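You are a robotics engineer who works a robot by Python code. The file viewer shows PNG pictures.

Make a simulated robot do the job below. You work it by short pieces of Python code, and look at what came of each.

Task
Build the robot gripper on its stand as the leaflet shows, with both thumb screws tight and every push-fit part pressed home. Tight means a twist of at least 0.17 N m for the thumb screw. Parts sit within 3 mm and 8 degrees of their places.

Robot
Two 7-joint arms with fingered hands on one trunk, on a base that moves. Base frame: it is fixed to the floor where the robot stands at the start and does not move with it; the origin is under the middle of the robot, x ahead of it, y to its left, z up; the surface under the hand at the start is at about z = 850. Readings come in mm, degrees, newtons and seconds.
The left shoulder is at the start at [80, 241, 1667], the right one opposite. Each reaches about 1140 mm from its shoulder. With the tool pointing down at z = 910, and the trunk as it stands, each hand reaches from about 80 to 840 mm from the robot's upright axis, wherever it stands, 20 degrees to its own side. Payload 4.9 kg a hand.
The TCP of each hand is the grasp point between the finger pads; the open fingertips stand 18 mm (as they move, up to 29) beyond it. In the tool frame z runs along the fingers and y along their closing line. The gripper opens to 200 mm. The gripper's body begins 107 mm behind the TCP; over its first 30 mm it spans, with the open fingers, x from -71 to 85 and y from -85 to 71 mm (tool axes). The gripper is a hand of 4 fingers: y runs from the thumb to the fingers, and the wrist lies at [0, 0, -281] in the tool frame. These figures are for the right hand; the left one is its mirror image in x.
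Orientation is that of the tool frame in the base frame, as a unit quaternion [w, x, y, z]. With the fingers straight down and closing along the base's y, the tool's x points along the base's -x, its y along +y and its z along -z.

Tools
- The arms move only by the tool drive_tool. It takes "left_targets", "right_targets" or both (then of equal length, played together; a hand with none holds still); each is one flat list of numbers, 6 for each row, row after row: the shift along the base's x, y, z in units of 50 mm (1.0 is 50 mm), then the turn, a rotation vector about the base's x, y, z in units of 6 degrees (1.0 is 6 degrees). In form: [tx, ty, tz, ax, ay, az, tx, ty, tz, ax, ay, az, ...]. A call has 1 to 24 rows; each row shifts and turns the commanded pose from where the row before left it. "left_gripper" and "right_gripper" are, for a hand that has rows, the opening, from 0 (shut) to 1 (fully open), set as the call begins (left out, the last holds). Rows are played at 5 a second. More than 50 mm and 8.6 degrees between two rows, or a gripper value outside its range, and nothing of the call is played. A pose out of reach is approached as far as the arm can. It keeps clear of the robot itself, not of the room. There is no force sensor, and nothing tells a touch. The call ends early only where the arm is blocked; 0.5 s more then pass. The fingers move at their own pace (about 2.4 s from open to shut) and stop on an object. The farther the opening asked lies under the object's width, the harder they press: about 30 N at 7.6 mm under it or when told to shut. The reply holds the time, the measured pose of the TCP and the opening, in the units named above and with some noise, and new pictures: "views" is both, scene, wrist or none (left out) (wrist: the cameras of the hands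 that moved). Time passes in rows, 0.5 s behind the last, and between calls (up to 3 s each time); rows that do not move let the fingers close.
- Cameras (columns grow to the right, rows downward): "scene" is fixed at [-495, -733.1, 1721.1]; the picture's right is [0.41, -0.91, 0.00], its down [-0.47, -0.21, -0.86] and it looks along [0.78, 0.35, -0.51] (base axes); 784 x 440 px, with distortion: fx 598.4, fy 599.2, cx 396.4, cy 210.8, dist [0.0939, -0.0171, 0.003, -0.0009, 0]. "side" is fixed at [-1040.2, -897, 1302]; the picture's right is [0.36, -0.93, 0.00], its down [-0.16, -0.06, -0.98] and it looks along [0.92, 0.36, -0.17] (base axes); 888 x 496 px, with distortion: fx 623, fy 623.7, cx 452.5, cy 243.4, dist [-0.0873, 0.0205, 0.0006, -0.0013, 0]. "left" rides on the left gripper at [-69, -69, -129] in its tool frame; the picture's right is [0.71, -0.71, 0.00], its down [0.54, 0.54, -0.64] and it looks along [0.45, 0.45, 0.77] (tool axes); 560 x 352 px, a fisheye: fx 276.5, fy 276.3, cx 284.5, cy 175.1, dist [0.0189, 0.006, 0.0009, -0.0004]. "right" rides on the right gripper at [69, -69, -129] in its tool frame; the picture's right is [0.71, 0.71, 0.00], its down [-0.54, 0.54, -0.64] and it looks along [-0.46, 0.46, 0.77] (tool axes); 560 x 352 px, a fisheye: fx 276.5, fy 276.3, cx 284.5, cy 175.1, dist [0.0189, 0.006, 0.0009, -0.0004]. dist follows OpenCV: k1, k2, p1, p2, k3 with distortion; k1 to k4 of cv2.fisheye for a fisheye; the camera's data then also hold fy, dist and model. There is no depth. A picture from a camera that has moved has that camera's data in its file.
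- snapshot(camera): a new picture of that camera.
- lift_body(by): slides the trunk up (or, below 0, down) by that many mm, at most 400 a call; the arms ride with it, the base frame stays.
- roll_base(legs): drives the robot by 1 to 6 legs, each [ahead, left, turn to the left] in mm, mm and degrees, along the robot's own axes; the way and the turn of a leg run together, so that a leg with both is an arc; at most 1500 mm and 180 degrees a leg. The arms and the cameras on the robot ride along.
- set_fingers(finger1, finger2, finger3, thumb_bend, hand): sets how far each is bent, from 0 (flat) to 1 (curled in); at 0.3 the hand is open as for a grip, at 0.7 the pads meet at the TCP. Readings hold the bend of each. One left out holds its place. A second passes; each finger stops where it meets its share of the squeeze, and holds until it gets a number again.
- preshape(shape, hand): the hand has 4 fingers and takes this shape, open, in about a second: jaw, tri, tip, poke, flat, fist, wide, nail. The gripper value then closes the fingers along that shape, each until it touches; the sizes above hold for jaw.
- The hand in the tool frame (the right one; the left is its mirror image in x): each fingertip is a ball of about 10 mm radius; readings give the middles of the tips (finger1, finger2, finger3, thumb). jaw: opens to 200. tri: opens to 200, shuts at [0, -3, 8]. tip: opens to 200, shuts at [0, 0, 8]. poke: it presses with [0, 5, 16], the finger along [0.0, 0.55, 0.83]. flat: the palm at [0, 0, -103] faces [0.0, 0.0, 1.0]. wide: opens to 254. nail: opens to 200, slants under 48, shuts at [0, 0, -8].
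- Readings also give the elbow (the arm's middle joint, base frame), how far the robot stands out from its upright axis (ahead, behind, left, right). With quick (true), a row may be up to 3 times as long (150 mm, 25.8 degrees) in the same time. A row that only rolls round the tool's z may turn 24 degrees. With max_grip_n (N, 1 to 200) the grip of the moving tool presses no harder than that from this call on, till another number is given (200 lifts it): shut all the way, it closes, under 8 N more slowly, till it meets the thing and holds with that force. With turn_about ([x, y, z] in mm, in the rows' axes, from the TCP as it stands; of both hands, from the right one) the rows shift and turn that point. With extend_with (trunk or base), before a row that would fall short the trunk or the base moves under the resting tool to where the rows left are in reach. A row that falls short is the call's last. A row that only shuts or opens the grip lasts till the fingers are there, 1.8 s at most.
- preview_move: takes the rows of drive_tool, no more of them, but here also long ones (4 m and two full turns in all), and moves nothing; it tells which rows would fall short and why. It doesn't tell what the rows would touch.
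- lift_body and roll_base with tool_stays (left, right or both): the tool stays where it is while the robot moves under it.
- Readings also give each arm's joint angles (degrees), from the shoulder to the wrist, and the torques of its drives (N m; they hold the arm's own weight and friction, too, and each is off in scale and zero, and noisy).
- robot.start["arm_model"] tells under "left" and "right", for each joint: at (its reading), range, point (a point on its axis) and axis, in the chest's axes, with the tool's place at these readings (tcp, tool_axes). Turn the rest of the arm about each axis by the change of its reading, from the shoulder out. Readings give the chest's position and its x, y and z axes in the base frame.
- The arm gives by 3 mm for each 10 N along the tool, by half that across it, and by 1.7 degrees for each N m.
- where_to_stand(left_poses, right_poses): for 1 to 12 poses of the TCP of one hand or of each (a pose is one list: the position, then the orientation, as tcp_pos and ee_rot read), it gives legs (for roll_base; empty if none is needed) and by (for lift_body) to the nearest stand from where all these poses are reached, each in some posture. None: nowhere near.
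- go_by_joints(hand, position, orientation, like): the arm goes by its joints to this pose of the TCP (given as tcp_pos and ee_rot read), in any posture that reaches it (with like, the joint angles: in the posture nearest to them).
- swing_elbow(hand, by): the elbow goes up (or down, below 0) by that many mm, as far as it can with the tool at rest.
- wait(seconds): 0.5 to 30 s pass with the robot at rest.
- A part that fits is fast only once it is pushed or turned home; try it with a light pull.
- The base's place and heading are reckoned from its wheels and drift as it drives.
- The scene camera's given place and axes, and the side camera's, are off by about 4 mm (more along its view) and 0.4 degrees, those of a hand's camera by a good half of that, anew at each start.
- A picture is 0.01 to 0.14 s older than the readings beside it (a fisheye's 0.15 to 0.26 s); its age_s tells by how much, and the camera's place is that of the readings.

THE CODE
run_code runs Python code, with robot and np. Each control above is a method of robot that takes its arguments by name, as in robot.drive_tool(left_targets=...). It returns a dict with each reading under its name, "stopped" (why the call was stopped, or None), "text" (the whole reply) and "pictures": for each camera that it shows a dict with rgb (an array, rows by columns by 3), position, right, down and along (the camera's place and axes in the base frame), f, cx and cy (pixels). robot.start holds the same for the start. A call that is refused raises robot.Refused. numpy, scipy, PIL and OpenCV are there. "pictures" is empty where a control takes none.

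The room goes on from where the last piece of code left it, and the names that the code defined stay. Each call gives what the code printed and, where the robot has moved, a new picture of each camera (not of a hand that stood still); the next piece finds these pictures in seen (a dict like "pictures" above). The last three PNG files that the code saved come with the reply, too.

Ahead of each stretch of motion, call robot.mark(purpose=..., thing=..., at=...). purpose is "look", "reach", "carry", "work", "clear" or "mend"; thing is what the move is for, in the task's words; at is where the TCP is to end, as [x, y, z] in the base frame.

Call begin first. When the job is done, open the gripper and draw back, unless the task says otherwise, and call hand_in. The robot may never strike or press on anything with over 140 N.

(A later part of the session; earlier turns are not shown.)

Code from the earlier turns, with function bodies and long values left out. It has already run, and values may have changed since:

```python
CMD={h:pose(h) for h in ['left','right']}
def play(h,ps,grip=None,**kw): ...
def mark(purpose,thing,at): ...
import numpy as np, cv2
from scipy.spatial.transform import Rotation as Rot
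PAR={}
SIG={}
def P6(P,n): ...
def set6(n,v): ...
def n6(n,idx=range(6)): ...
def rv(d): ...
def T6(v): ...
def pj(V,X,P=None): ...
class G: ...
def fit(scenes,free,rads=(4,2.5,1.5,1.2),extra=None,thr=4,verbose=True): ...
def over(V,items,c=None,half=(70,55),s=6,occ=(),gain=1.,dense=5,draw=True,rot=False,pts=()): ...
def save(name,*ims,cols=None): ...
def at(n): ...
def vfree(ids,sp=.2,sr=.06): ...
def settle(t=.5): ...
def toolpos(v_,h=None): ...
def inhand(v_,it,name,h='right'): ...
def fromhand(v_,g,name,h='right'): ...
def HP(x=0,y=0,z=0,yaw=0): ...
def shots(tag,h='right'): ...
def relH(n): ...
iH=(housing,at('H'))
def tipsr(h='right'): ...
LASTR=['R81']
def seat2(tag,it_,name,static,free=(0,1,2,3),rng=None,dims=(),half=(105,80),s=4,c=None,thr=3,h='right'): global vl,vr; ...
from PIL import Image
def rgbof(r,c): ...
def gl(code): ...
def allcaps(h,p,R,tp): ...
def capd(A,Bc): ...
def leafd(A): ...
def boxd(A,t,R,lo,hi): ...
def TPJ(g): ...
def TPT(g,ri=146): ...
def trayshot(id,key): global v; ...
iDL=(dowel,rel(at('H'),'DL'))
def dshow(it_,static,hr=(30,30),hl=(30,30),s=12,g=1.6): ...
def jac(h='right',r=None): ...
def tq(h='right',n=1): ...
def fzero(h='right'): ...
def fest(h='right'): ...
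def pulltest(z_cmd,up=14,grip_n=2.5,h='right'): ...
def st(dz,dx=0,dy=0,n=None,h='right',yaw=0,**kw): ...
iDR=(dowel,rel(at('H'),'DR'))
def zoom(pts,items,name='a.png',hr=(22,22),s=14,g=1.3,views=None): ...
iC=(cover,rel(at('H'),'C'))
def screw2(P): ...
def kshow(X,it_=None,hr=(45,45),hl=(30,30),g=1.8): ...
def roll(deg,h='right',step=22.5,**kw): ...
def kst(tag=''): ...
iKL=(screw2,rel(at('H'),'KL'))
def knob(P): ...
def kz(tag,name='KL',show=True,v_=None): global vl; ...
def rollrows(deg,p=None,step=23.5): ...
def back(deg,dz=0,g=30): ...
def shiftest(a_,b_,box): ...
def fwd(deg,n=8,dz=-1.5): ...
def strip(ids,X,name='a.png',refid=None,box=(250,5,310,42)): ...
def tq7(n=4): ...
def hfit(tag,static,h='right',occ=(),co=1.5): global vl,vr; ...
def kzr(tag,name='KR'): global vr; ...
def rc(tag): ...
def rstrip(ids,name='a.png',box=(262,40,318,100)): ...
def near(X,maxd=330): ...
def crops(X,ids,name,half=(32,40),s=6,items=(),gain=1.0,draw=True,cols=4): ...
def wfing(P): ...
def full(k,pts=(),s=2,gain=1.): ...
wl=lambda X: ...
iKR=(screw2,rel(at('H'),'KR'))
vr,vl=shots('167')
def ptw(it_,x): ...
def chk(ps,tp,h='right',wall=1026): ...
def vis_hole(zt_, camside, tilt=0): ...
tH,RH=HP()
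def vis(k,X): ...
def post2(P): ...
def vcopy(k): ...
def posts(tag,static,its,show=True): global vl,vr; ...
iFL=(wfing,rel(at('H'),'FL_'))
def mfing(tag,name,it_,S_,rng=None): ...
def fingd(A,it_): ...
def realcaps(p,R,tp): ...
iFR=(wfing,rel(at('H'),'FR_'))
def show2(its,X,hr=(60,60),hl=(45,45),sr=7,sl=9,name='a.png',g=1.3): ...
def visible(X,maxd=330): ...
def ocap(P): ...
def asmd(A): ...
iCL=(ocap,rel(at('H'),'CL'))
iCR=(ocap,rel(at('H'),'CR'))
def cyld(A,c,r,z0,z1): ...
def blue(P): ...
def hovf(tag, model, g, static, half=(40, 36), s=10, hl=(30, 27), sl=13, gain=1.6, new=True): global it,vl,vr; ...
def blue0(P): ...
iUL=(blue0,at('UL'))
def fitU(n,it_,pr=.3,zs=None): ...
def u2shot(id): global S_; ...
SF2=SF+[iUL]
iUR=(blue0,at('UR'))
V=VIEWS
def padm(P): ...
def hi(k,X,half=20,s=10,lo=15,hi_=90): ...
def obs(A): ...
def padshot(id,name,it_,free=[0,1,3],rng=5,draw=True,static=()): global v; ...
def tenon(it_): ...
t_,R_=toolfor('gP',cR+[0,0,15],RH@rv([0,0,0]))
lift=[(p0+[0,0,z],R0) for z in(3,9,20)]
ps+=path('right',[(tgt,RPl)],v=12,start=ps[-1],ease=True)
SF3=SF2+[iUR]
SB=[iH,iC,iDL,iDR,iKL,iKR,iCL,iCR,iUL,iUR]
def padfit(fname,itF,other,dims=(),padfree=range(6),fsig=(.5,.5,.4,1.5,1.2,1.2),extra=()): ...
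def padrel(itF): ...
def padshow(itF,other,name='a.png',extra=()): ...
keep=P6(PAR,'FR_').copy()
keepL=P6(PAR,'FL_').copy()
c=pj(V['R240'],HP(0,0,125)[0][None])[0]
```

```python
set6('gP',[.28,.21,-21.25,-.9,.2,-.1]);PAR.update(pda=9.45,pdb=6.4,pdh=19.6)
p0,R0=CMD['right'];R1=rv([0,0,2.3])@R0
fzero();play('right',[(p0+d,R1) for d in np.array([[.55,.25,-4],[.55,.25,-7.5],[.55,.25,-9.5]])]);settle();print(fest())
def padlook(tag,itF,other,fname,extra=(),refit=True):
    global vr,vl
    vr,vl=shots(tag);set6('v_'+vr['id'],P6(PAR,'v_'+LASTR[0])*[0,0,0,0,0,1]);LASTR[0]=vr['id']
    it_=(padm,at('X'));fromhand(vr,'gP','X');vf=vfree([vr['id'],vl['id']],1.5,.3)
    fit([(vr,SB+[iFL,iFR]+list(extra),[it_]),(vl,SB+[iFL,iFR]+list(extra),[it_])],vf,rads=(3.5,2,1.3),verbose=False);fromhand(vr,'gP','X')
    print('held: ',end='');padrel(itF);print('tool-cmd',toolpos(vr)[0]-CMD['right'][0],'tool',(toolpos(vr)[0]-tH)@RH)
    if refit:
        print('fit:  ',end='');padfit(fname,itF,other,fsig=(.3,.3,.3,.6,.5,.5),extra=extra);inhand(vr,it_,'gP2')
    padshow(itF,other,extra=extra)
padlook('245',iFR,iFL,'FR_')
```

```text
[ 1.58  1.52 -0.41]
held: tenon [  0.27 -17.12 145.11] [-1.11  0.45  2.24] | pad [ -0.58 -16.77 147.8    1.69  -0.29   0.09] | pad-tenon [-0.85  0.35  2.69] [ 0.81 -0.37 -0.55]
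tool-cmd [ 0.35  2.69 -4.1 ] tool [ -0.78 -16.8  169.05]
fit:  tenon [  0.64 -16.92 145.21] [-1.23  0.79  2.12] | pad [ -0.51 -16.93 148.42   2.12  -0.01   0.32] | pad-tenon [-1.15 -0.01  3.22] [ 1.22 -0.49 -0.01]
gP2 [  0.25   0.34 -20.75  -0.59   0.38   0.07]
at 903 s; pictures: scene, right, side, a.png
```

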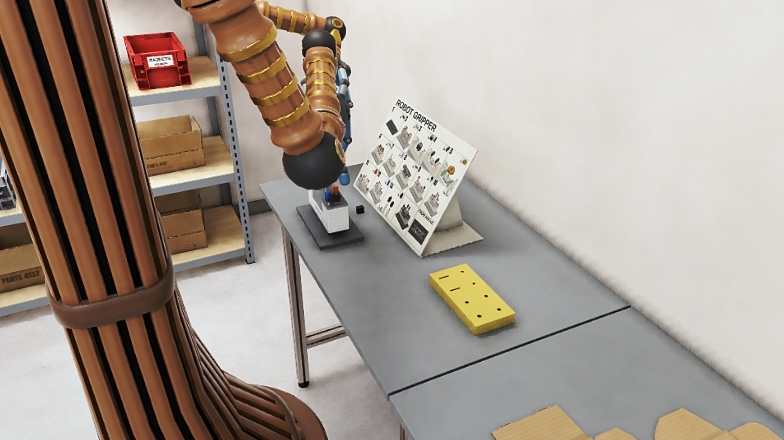

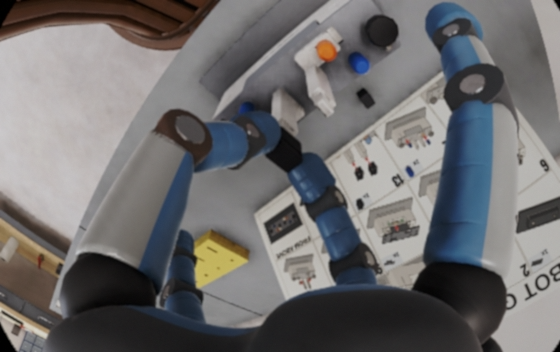

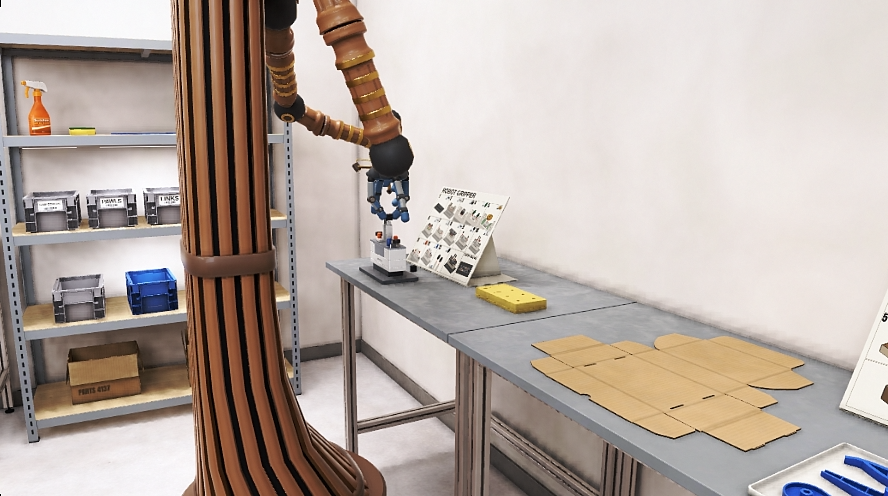

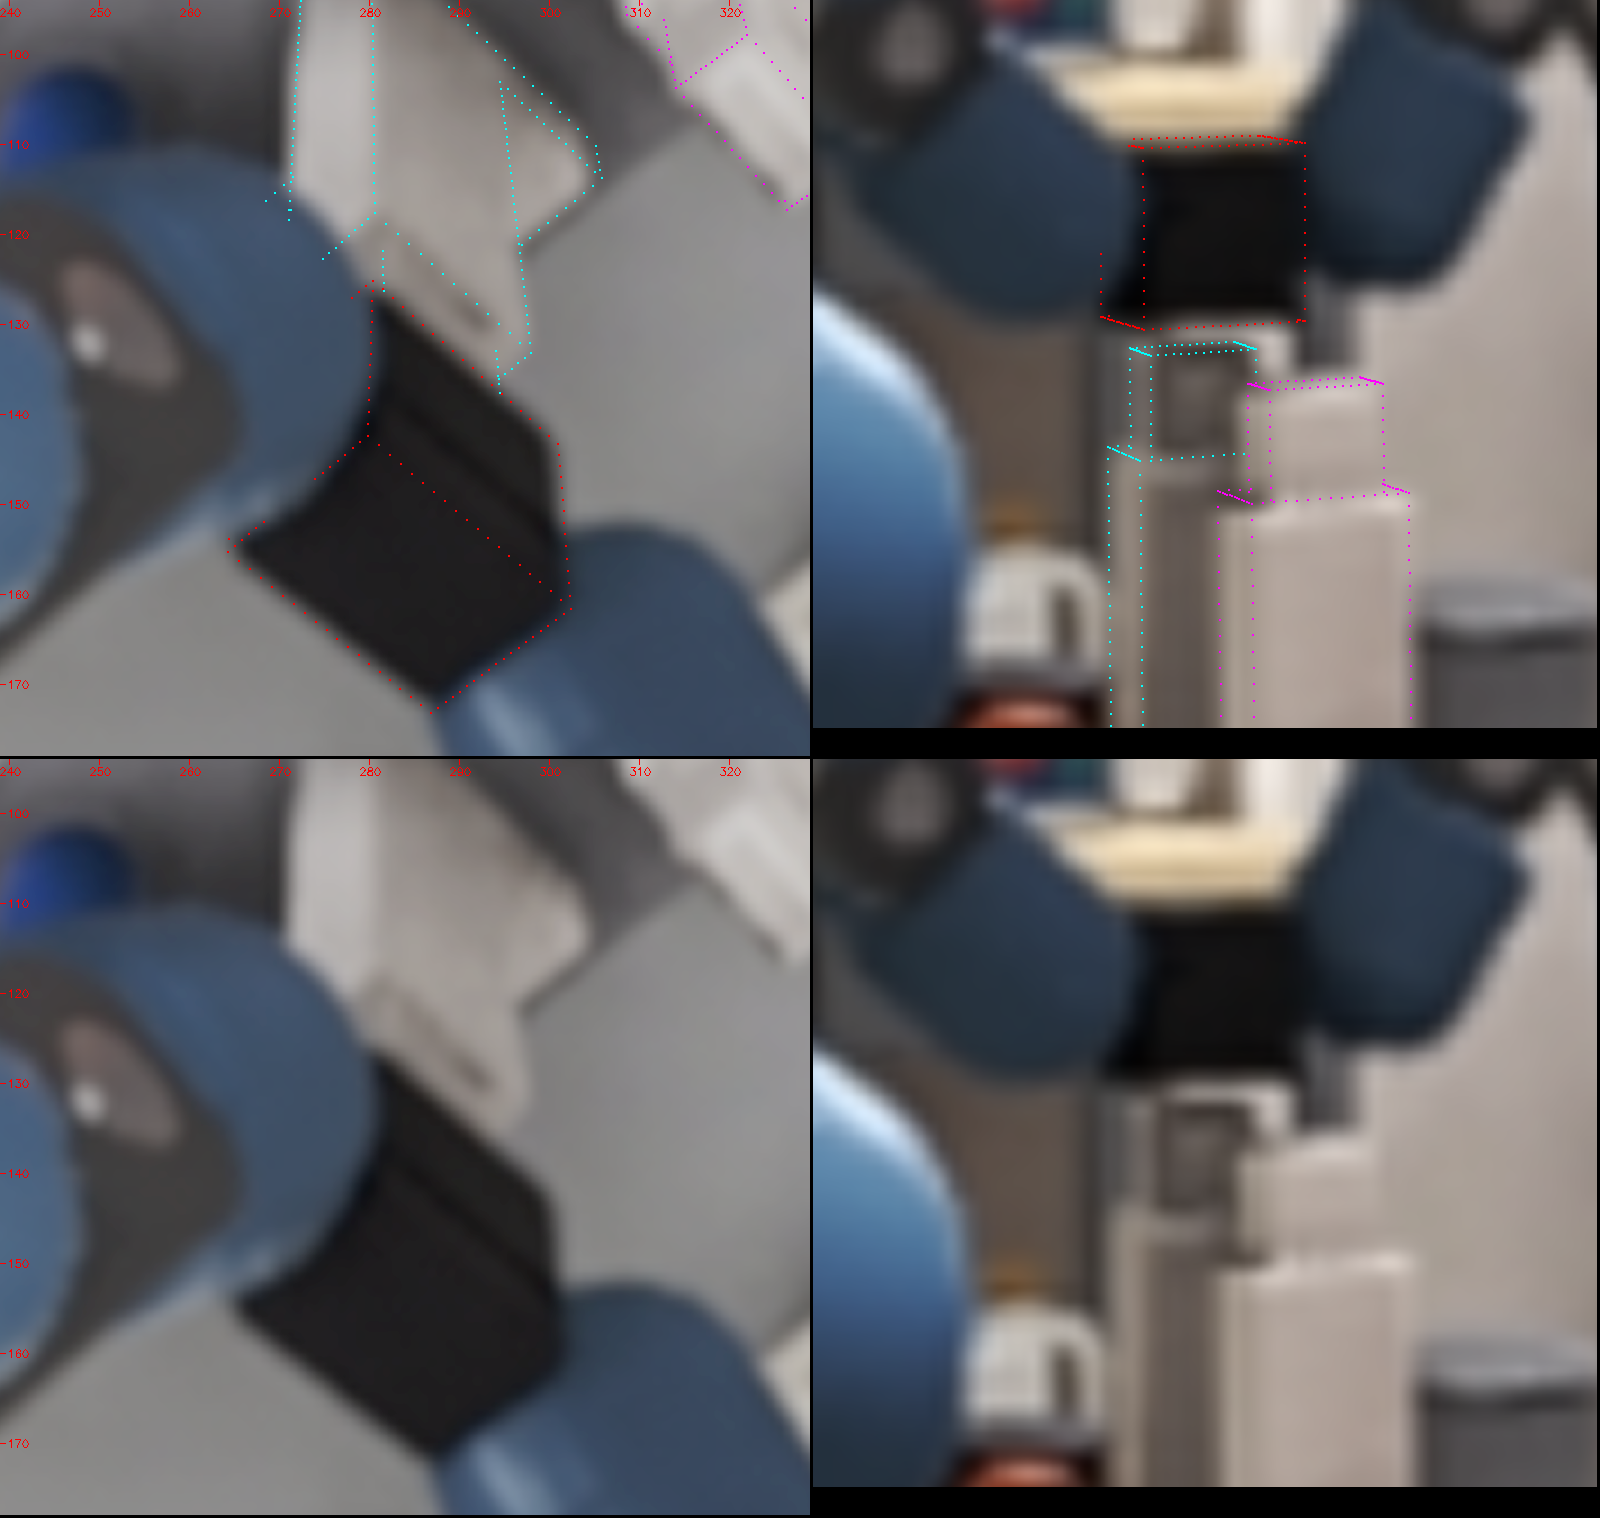

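```python
set6('FR_',(keep+P6(PAR,'FR_'))/2)
fzero();st(-1.8,.7,-.05);settle()
padlook('246',iFR,iFL,'FR_',refit=False)
```

```text
cmdz 1055.4 z 1055.2 yield -0.2 F [-0.1  0.1 -0.1] gap 15.0 xyerr [0.  2.1]
held: tenon [  0.45 -17.02 145.16] [-1.17  0.62  2.18] | pad [  0.49 -16.9  146.36   1.69  -0.2    0.13] | pad-tenon [0.04 0.12 1.2 ] [ 0.97 -0.51 -0.49]
tool-cmd [ 0.73  2.54 -3.75] tool [  0.3  -16.97 167.61]
at 904 s; pictures: scene, side, a.png
```

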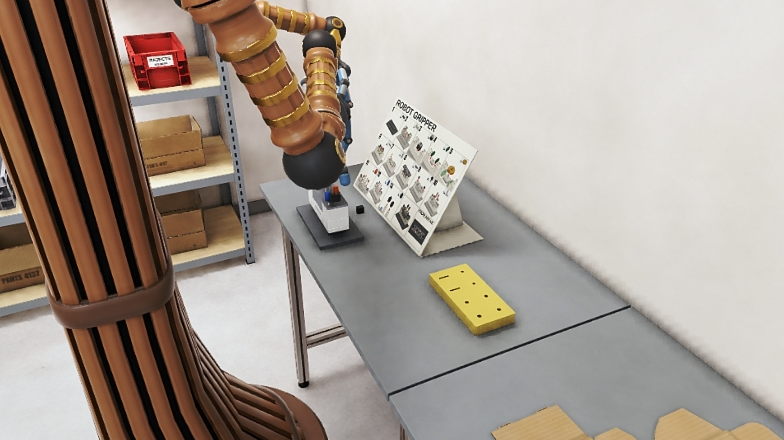

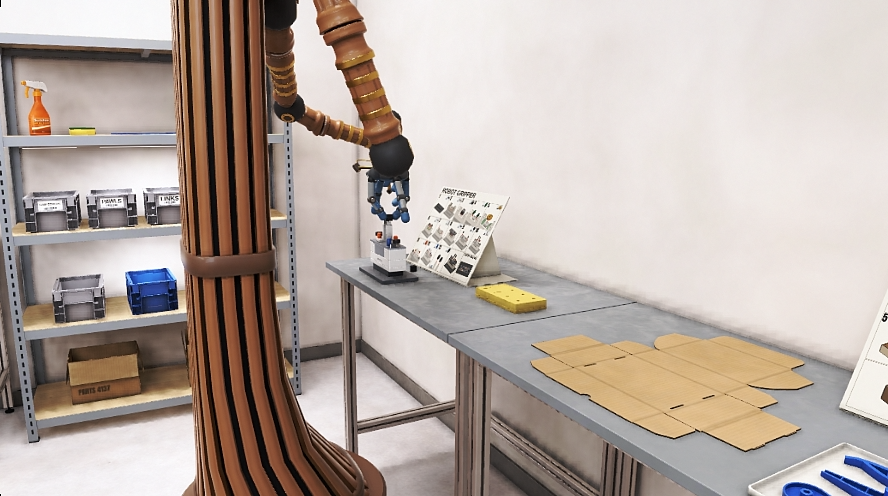

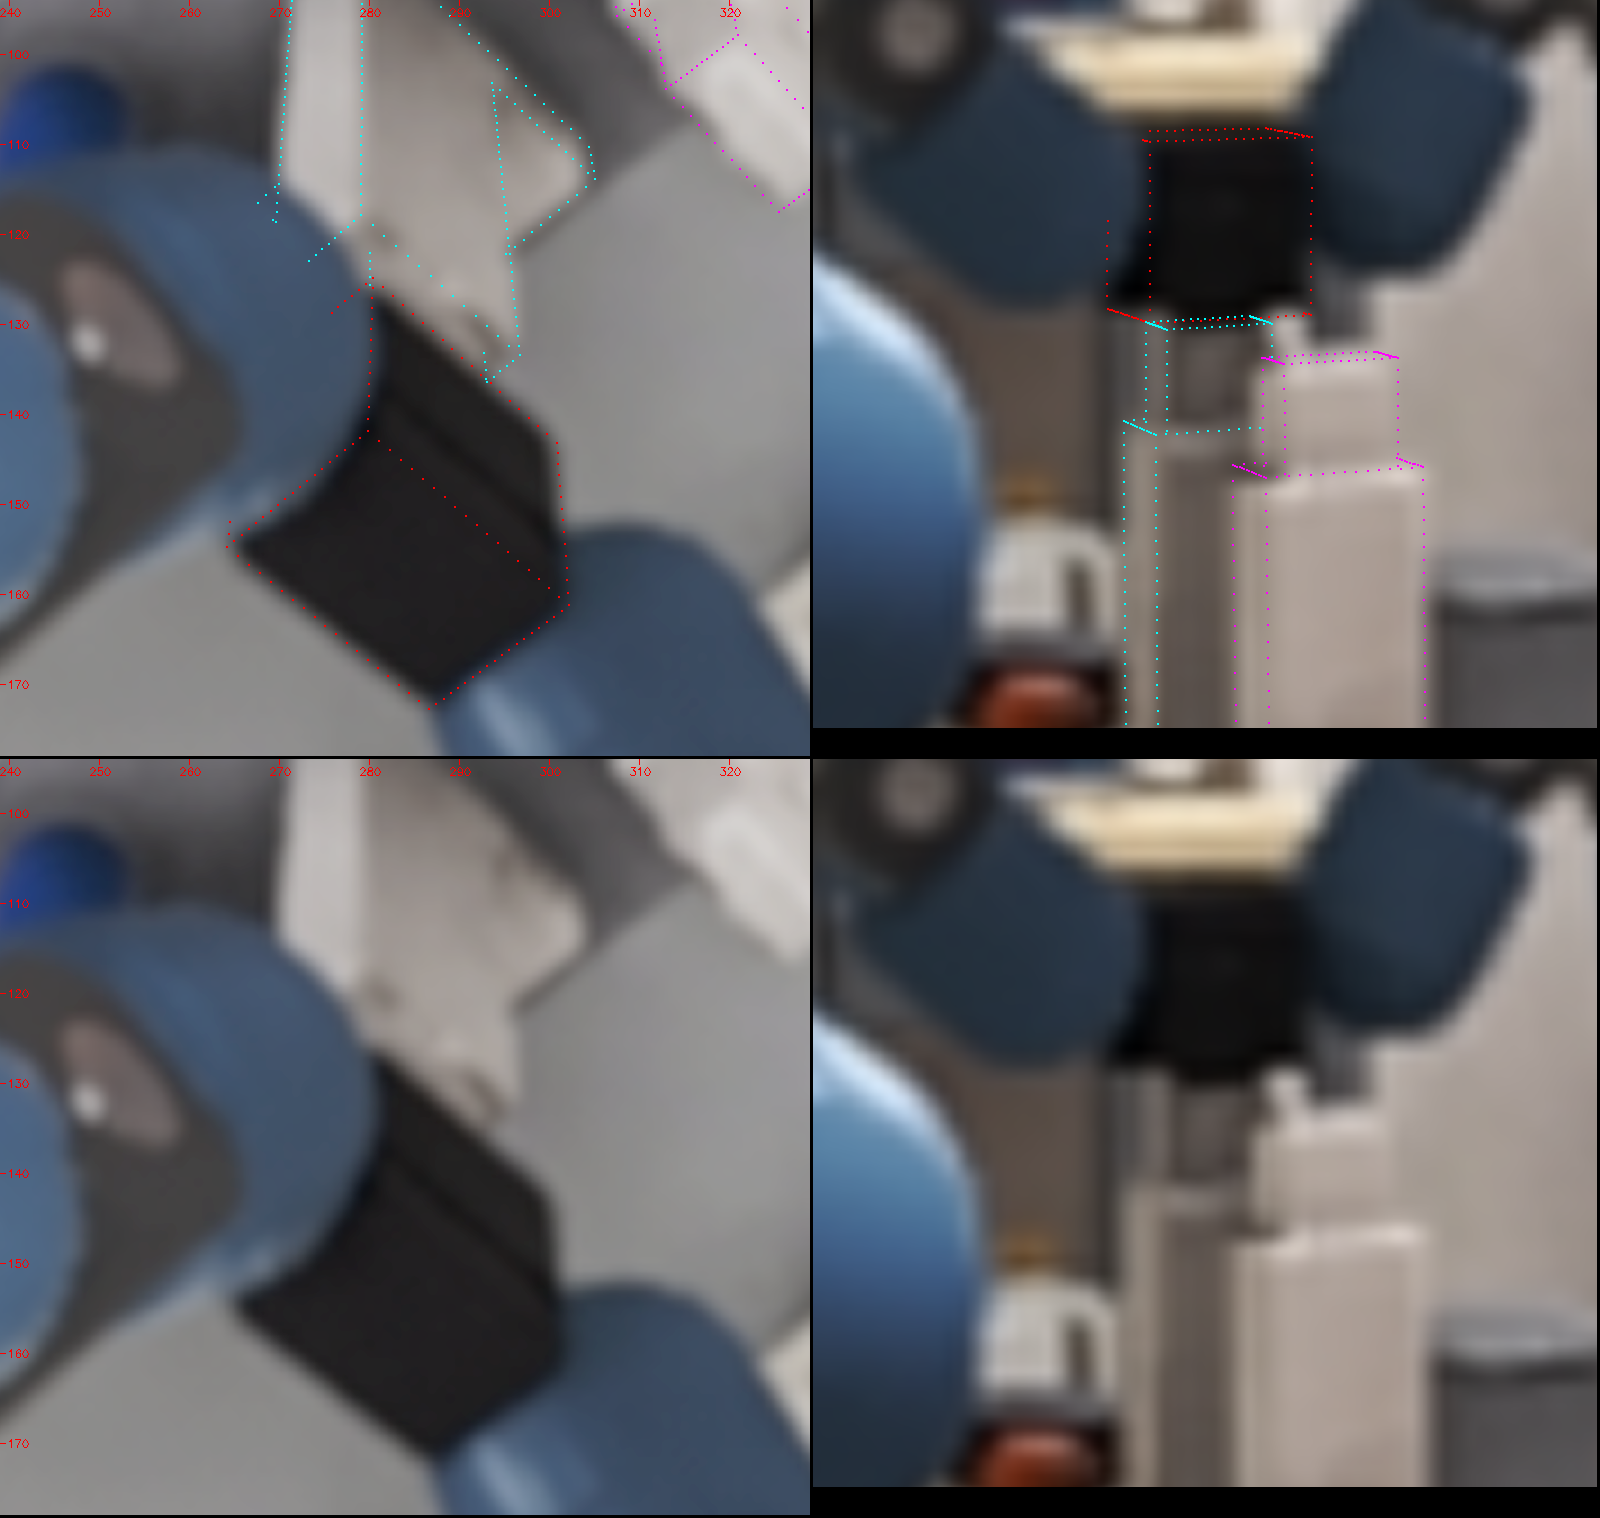

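```python
mark('work','black pad',HP(0,-17,155)[0])
fzero()
for i in range(4):
    F=st(-3.2,0,-.1)
    if F>3.5: break
settle();print(fest());tipsr()
padlook('247',iFR,iFL,'FR_',refit=True)
```

```text
cmdz 1052.2 z 1050.8 yield -1.4 F [-0.   1.3  1.6] gap 15.0 xyerr [0.3 1.5]
cmdz 1049.0 z 1049.7 yield 0.7 F [0.3 1.4 4.7] gap 15.0 xyerr [-1.1  2.2]
[0.17 1.68 5.61]
[[115.3, -0.1, 6.8], [-0.1, 18.1, 7.9], [-121.1, -0.1, 3.8], [0.8, -15.7, 7.9]] [0.26, 0.67, 0.22, 0.67] 15.0
held: tenon [  0.45 -17.02 145.16] [-1.17  0.62  2.18] | pad [ -0.47 -17.33 142.79   1.67  -0.2    0.06] | pad-tenon [-0.92 -0.31 -2.37] [ 0.96 -0.58 -0.51]
tool-cmd [-0.27  2.34 -0.91] tool [ -0.68 -17.4  164.04]
fit:  tenon [  0.58 -16.06 144.86] [-1.88  0.72  2.08] | pad [ -0.46 -16.68 144.64   2.41   1.34   0.64] | pad-tenon [-1.04 -0.61 -0.22] [ 3.23 -0.14  0.31]
gP2 [  0.07   1.22 -19.15  -0.26   1.61   0.34]
at 906 s; pictures: scene, right, side, a.png
```

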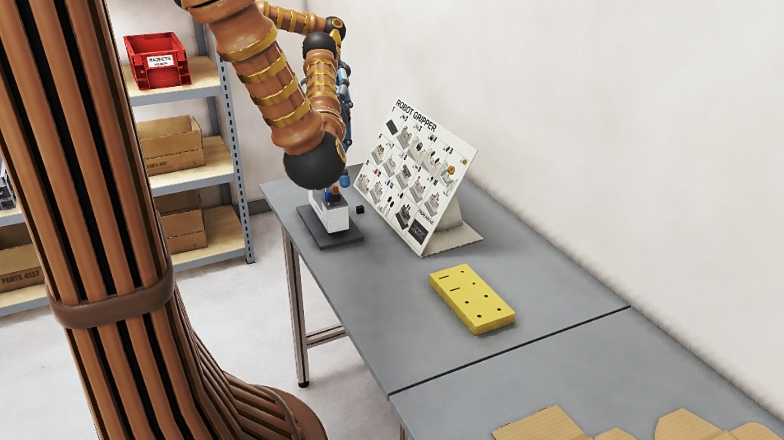

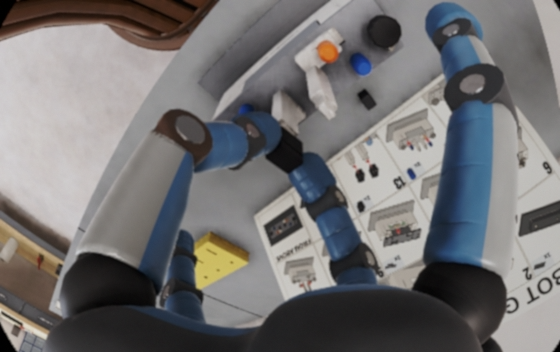

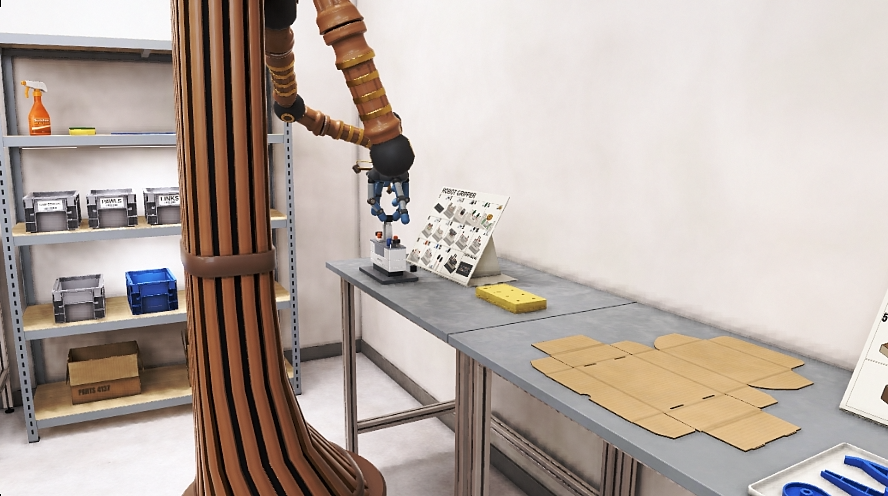

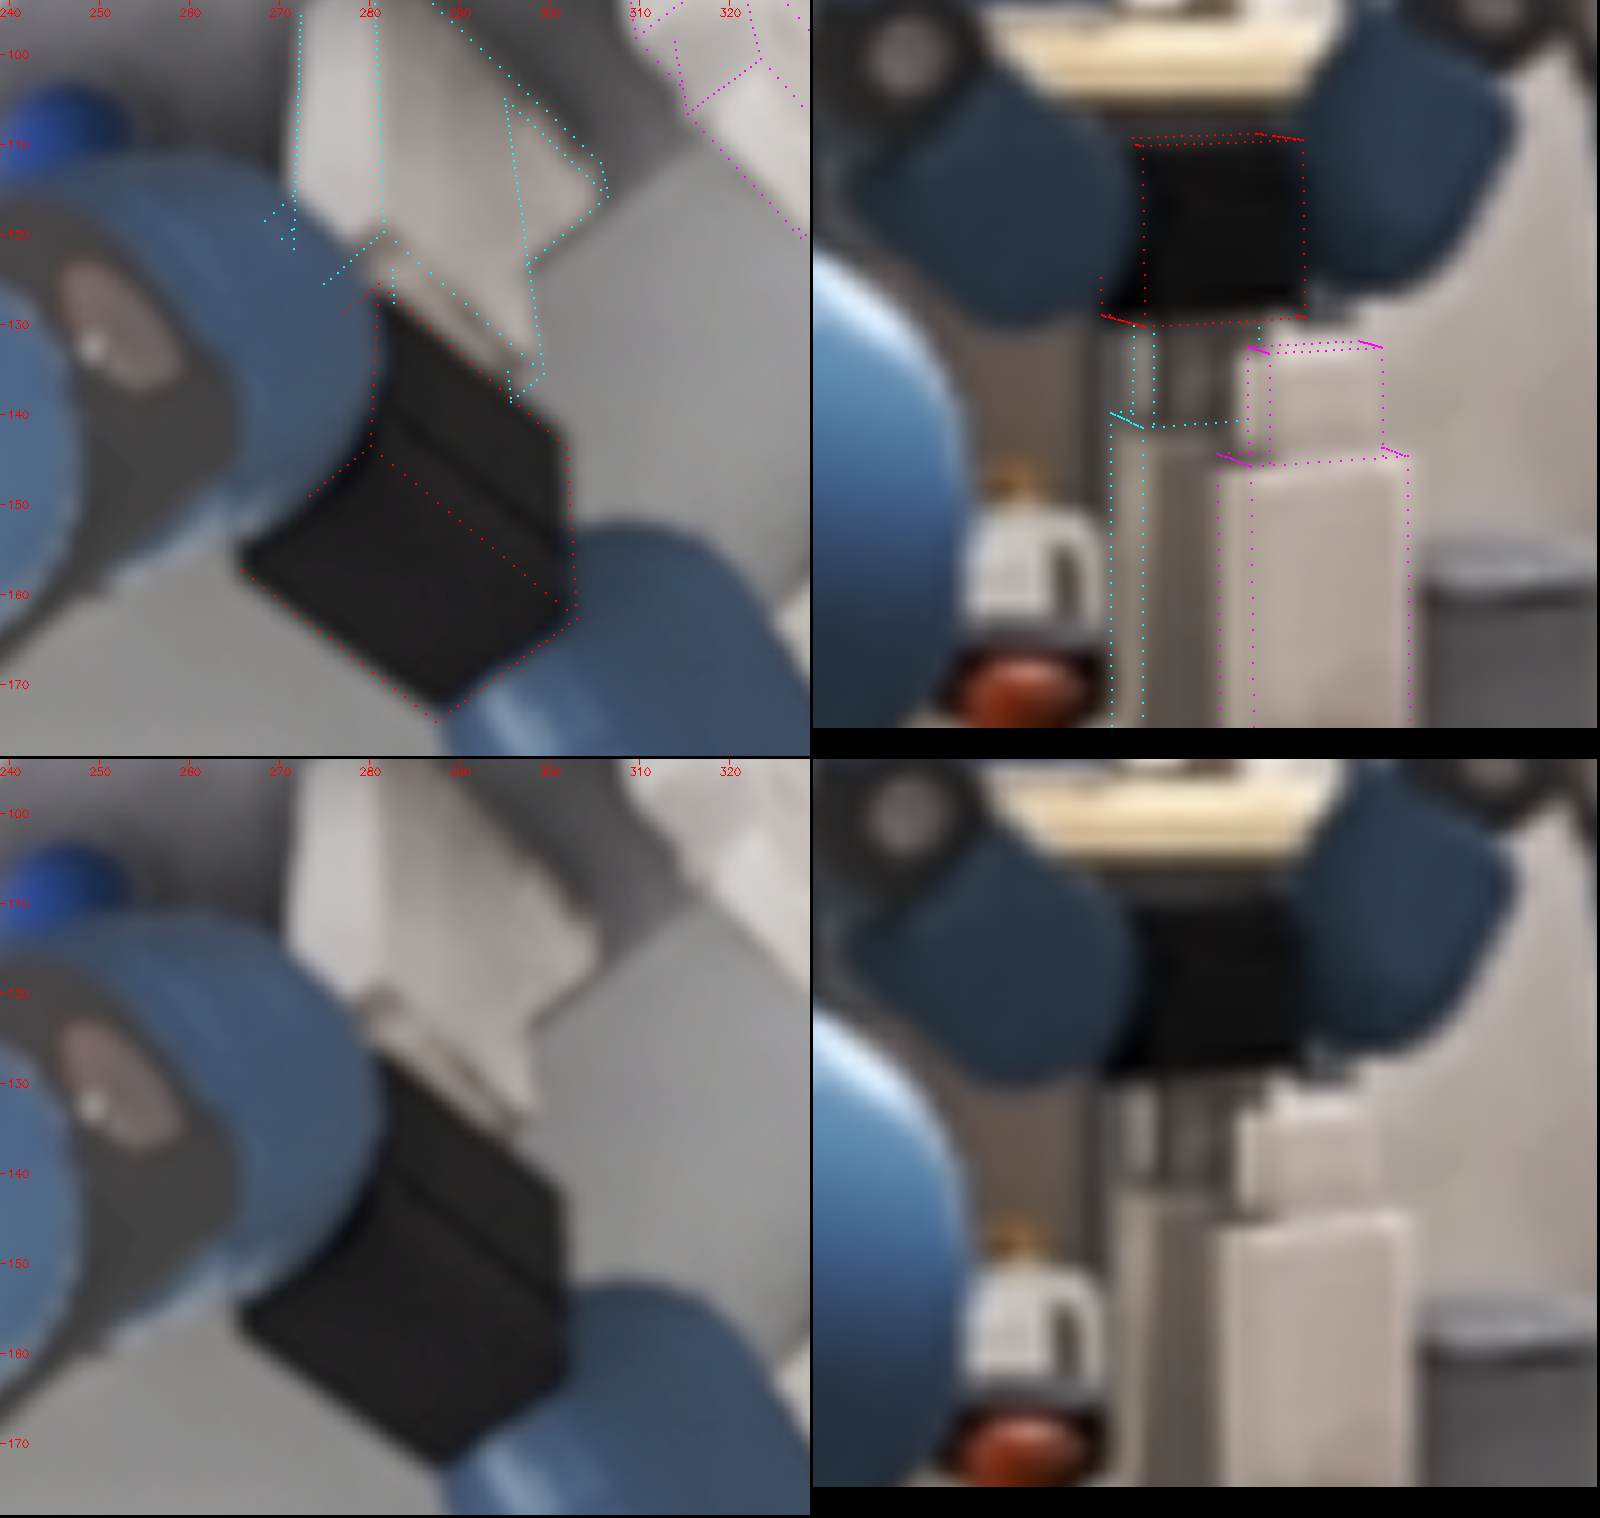

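```python
st(5.2,.8,.8,n=1);settle();print(fest());tipsr()
padlook('248',iFR,iFL,'FR_',refit=True)
```

```text
cmdz 1054.2 z 1052.1 yield -2.1 F [ 0.5  1.2 -0.6] gap 14.9 xyerr [1.  0.6]
[-0.22  0.32 -0.04]
[[115.3, -0.1, 6.8], [-0.1, 18.1, 7.9], [-121.1, -0.1, 3.8], [-0.4, -17.4, 7.2]] [0.26, 0.67, 0.22, 0.67] 14.9
held: tenon [  0.58 -16.06 144.86] [-1.88  0.72  2.08] | pad [  0.57 -16.28 144.93   1.71  -0.22   0.14] | pad-tenon [-0.   -0.22  0.07] [ 1.65 -0.61 -0.37]
tool-cmd [ 0.03  2.56 -3.97] tool [  0.39 -16.34 166.18]
fit:  tenon [  0.68 -16.51 145.17] [-1.55  0.62  1.92] | pad [  0.77 -16.33 145.83   2.95   0.05   0.32] | pad-tenon [0.09 0.18 0.67] [ 1.61 -0.31  1.03]
gP2 [  0.51   0.3  -20.84   0.25   0.46   0.08]
at 907 s; pictures: scene, side, a.png
```

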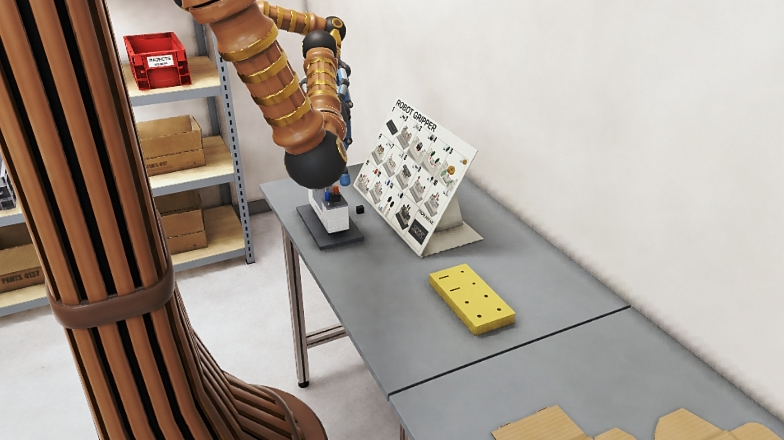

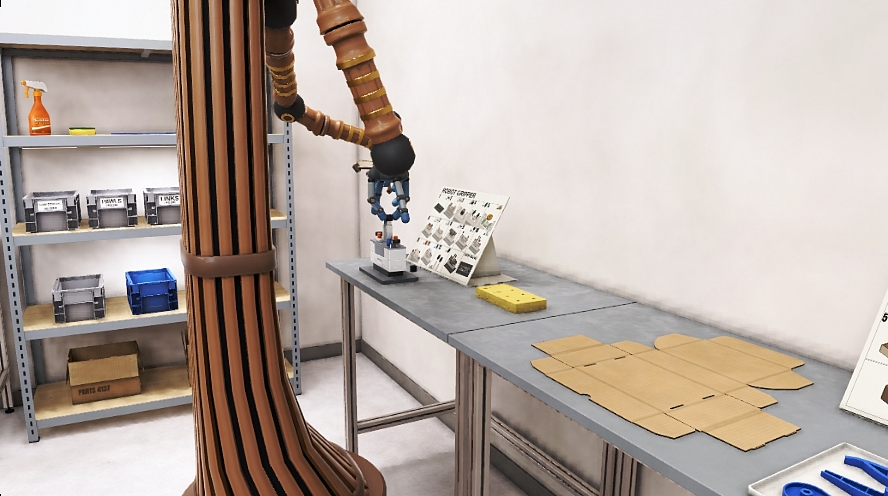

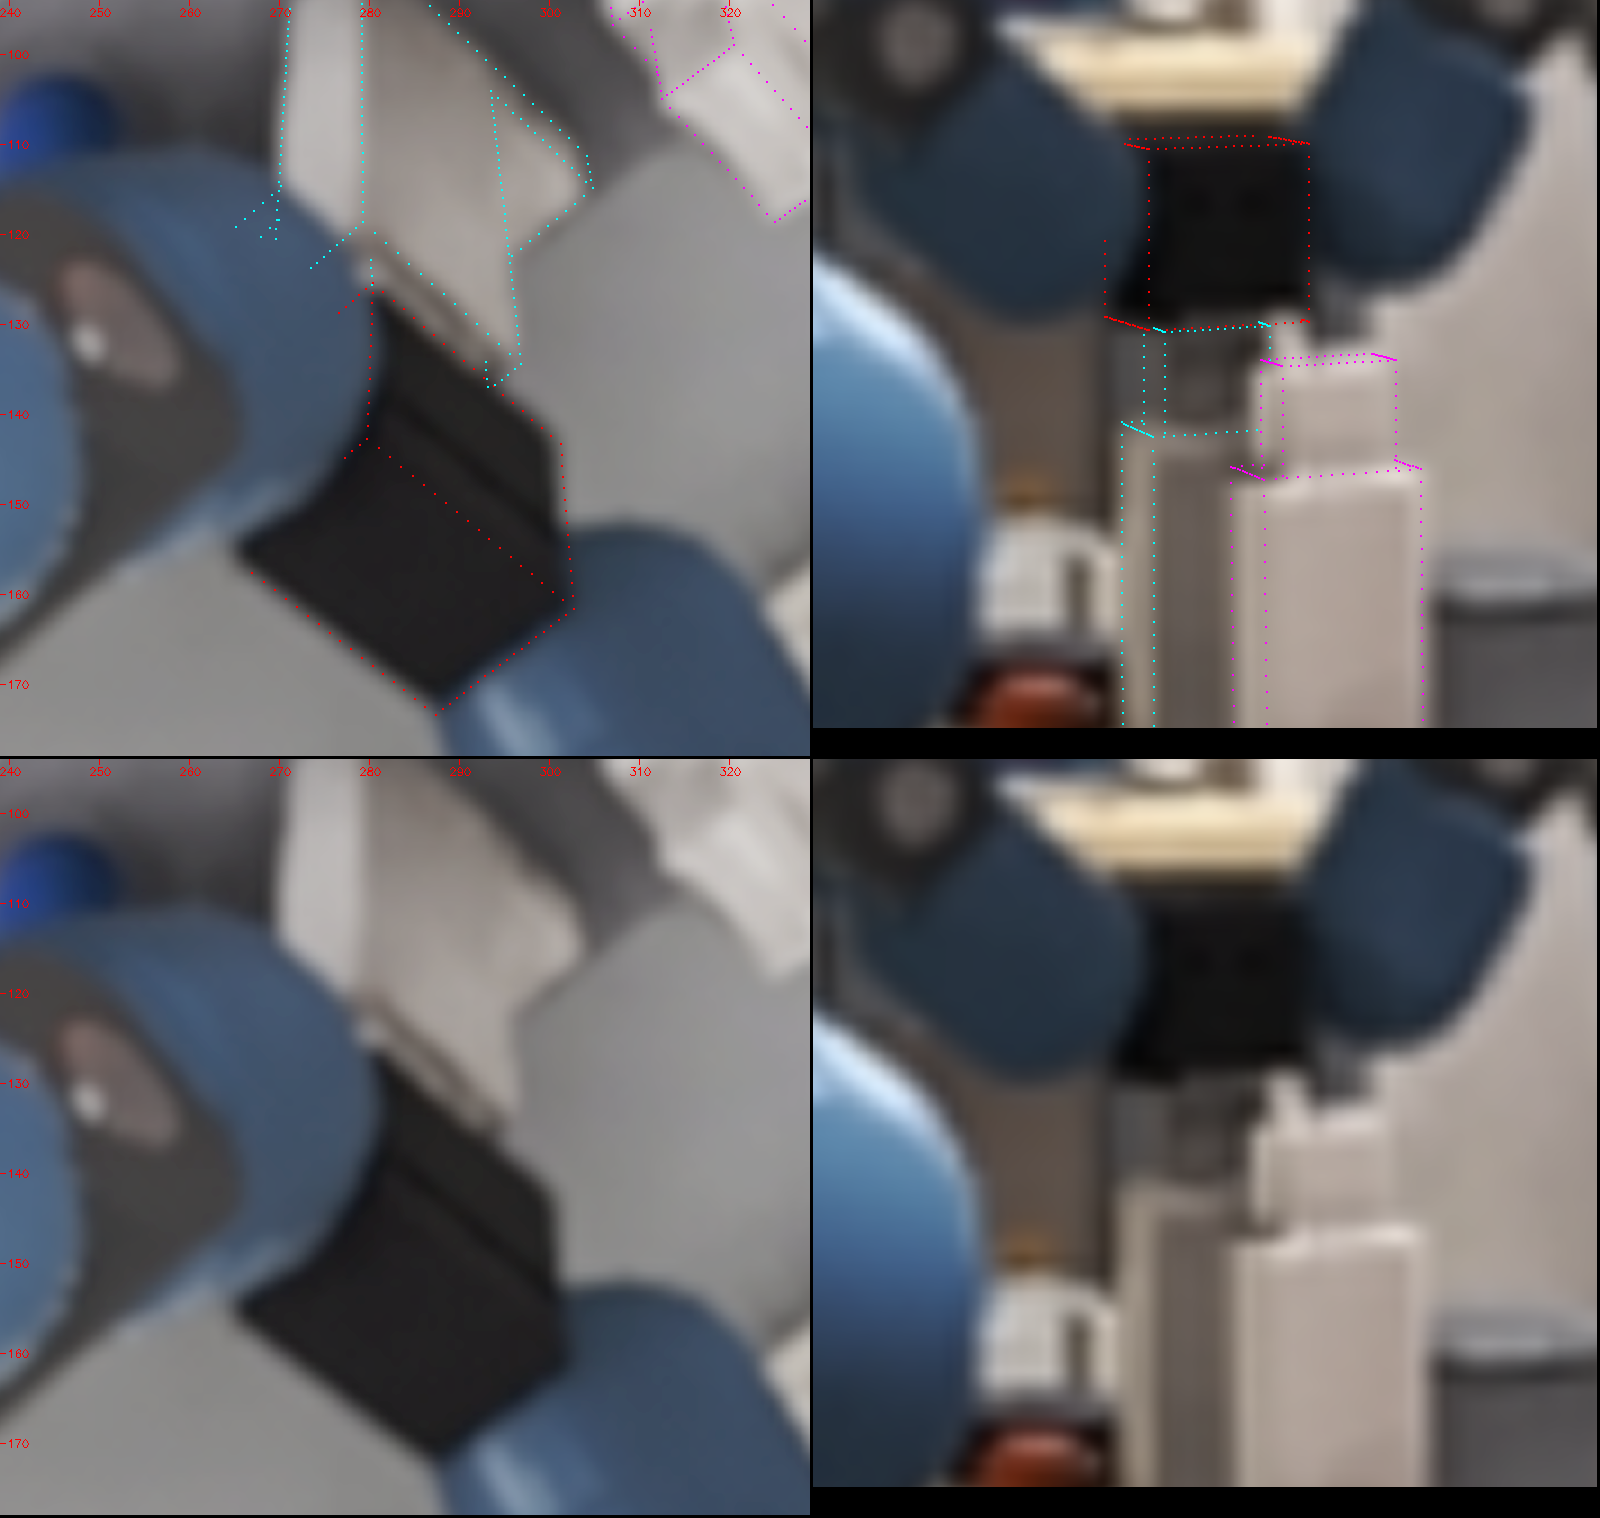

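```python
set6('gP',[.4,.28,-20.9,-.3,.4,0])
fzero();st(-1.7,.25,.3);st(-2.0,.25,0);settle();print(fest());tipsr()
padlook('249',iFR,iFL,'FR_',refit=True)
```

```text
cmdz 1052.5 z 1051.4 yield -1.1 F [0.2 0.5 0.5] gap 14.9 xyerr [-0.1  1.4]
cmdz 1050.5 z 1051.1 yield 0.6 F [-0.4  0.6  3.5] gap 14.9 xyerr [-0.8  2.2]
[-0.94  0.65  3.57]
[[115.3, -0.1, 6.8], [-0.1, 18.1, 7.9], [-121.1, -0.1, 3.8], [0.3, -16.2, 7.9]] [0.26, 0.67, 0.22, 0.67] 14.9
held: tenon [  0.68 -16.51 145.17] [-1.55  0.62  1.92] | pad [  0.99 -15.89 143.64   2.33   0.03   0.23] | pad-tenon [ 0.31  0.62 -1.52] [ 1.58 -0.41  0.4 ]
tool-cmd [-0.17  2.54 -1.91] tool [  0.68 -16.05 164.55]
fit:  tenon [  0.81 -16.03 144.92] [-1.92  0.52  1.48] | pad [  1.08 -15.96 144.4    3.74   0.04   0.45] | pad-tenon [ 0.27  0.08 -0.52] [ 1.98 -0.07  2.24]
gP2 [  0.23   0.46 -19.89   1.01   0.33   0.13]
at 908 s; pictures: scene, side, a.png
```

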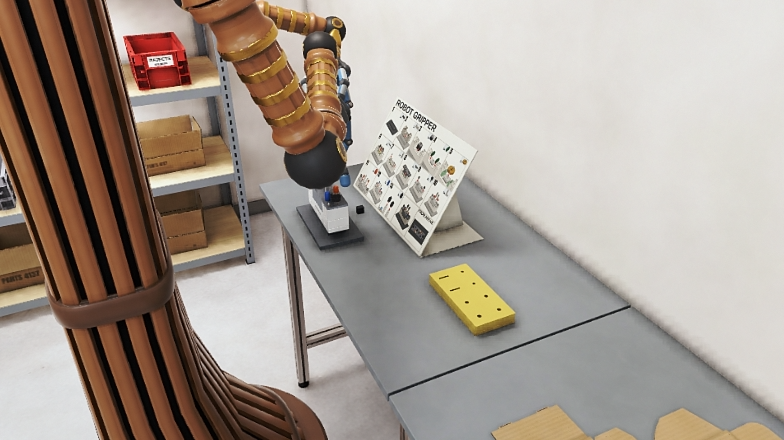

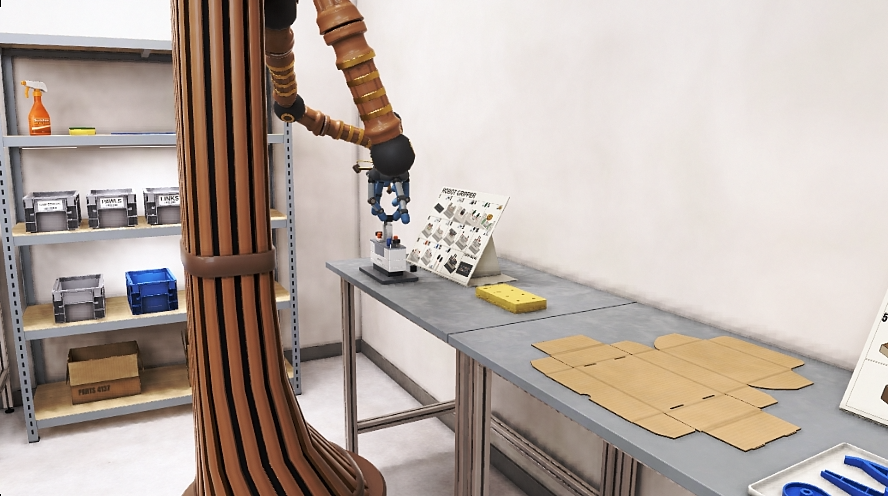

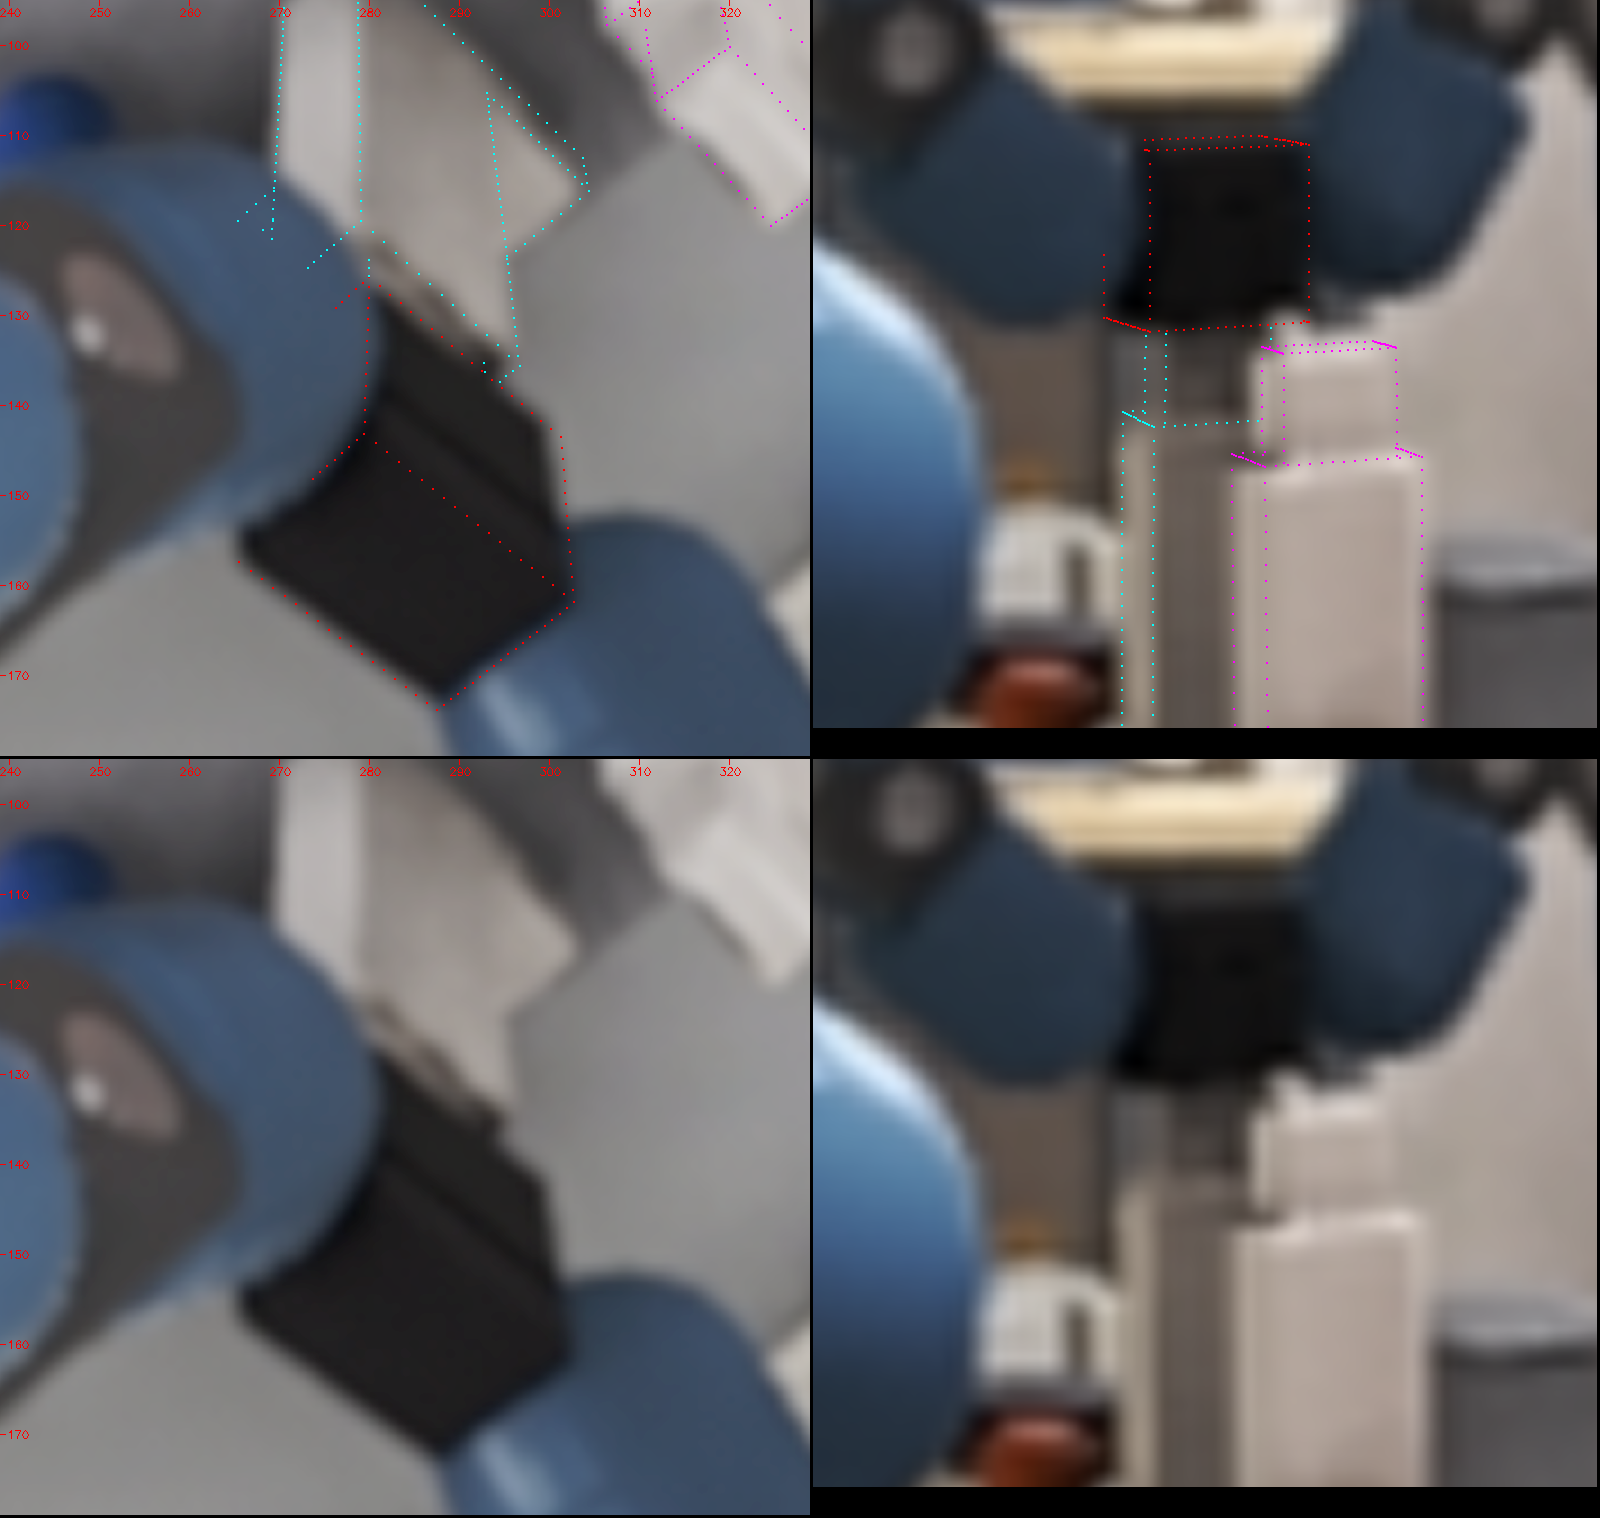

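```python
def cont(k,box=(255,312,112,180),s=14,lev=None):
    im=V[k]['rgb'].astype(np.float32);x0,x1,y0,y1=box
    M=np.array([[1/s,0,x0],[0,1/s,y0]],np.float32)
    o=cv2.warpAffine(im,M,((x1-x0)*s,(y1-y0)*s),flags=cv2.INTER_CUBIC|cv2.WARP_INVERSE_MAP)
    g=o.mean(2);dark=np.median(g[(160-y0)*s-20:(160-y0)*s+20,(283-x0)*s-20:(283-x0)*s+20])
    cs,_=cv2.findContours((g<dark+28).astype(np.uint8),cv2.RETR_LIST,cv2.CHAIN_APPROX_NONE)
    return np.clip((np.clip(o,0,255)/255)**.7*255,0,255).astype(np.uint8),[c for c in cs if len(c)>300]
ims=[]
for a_,b_ in(('R246','R247'),('R248','R249')):
    oa,ca=cont(a_);ob,cb=cont(b_);ob=ob.copy();cv2.drawContours(ob,ca,-1,(0,255,0),1);cv2.drawContours(ob,cb,-1,(255,0,0),1);ims.append(ob)
Image.fromarray(np.hstack(ims)).save('a.png')
```

```text
at 908 s; pictures: a.png
```

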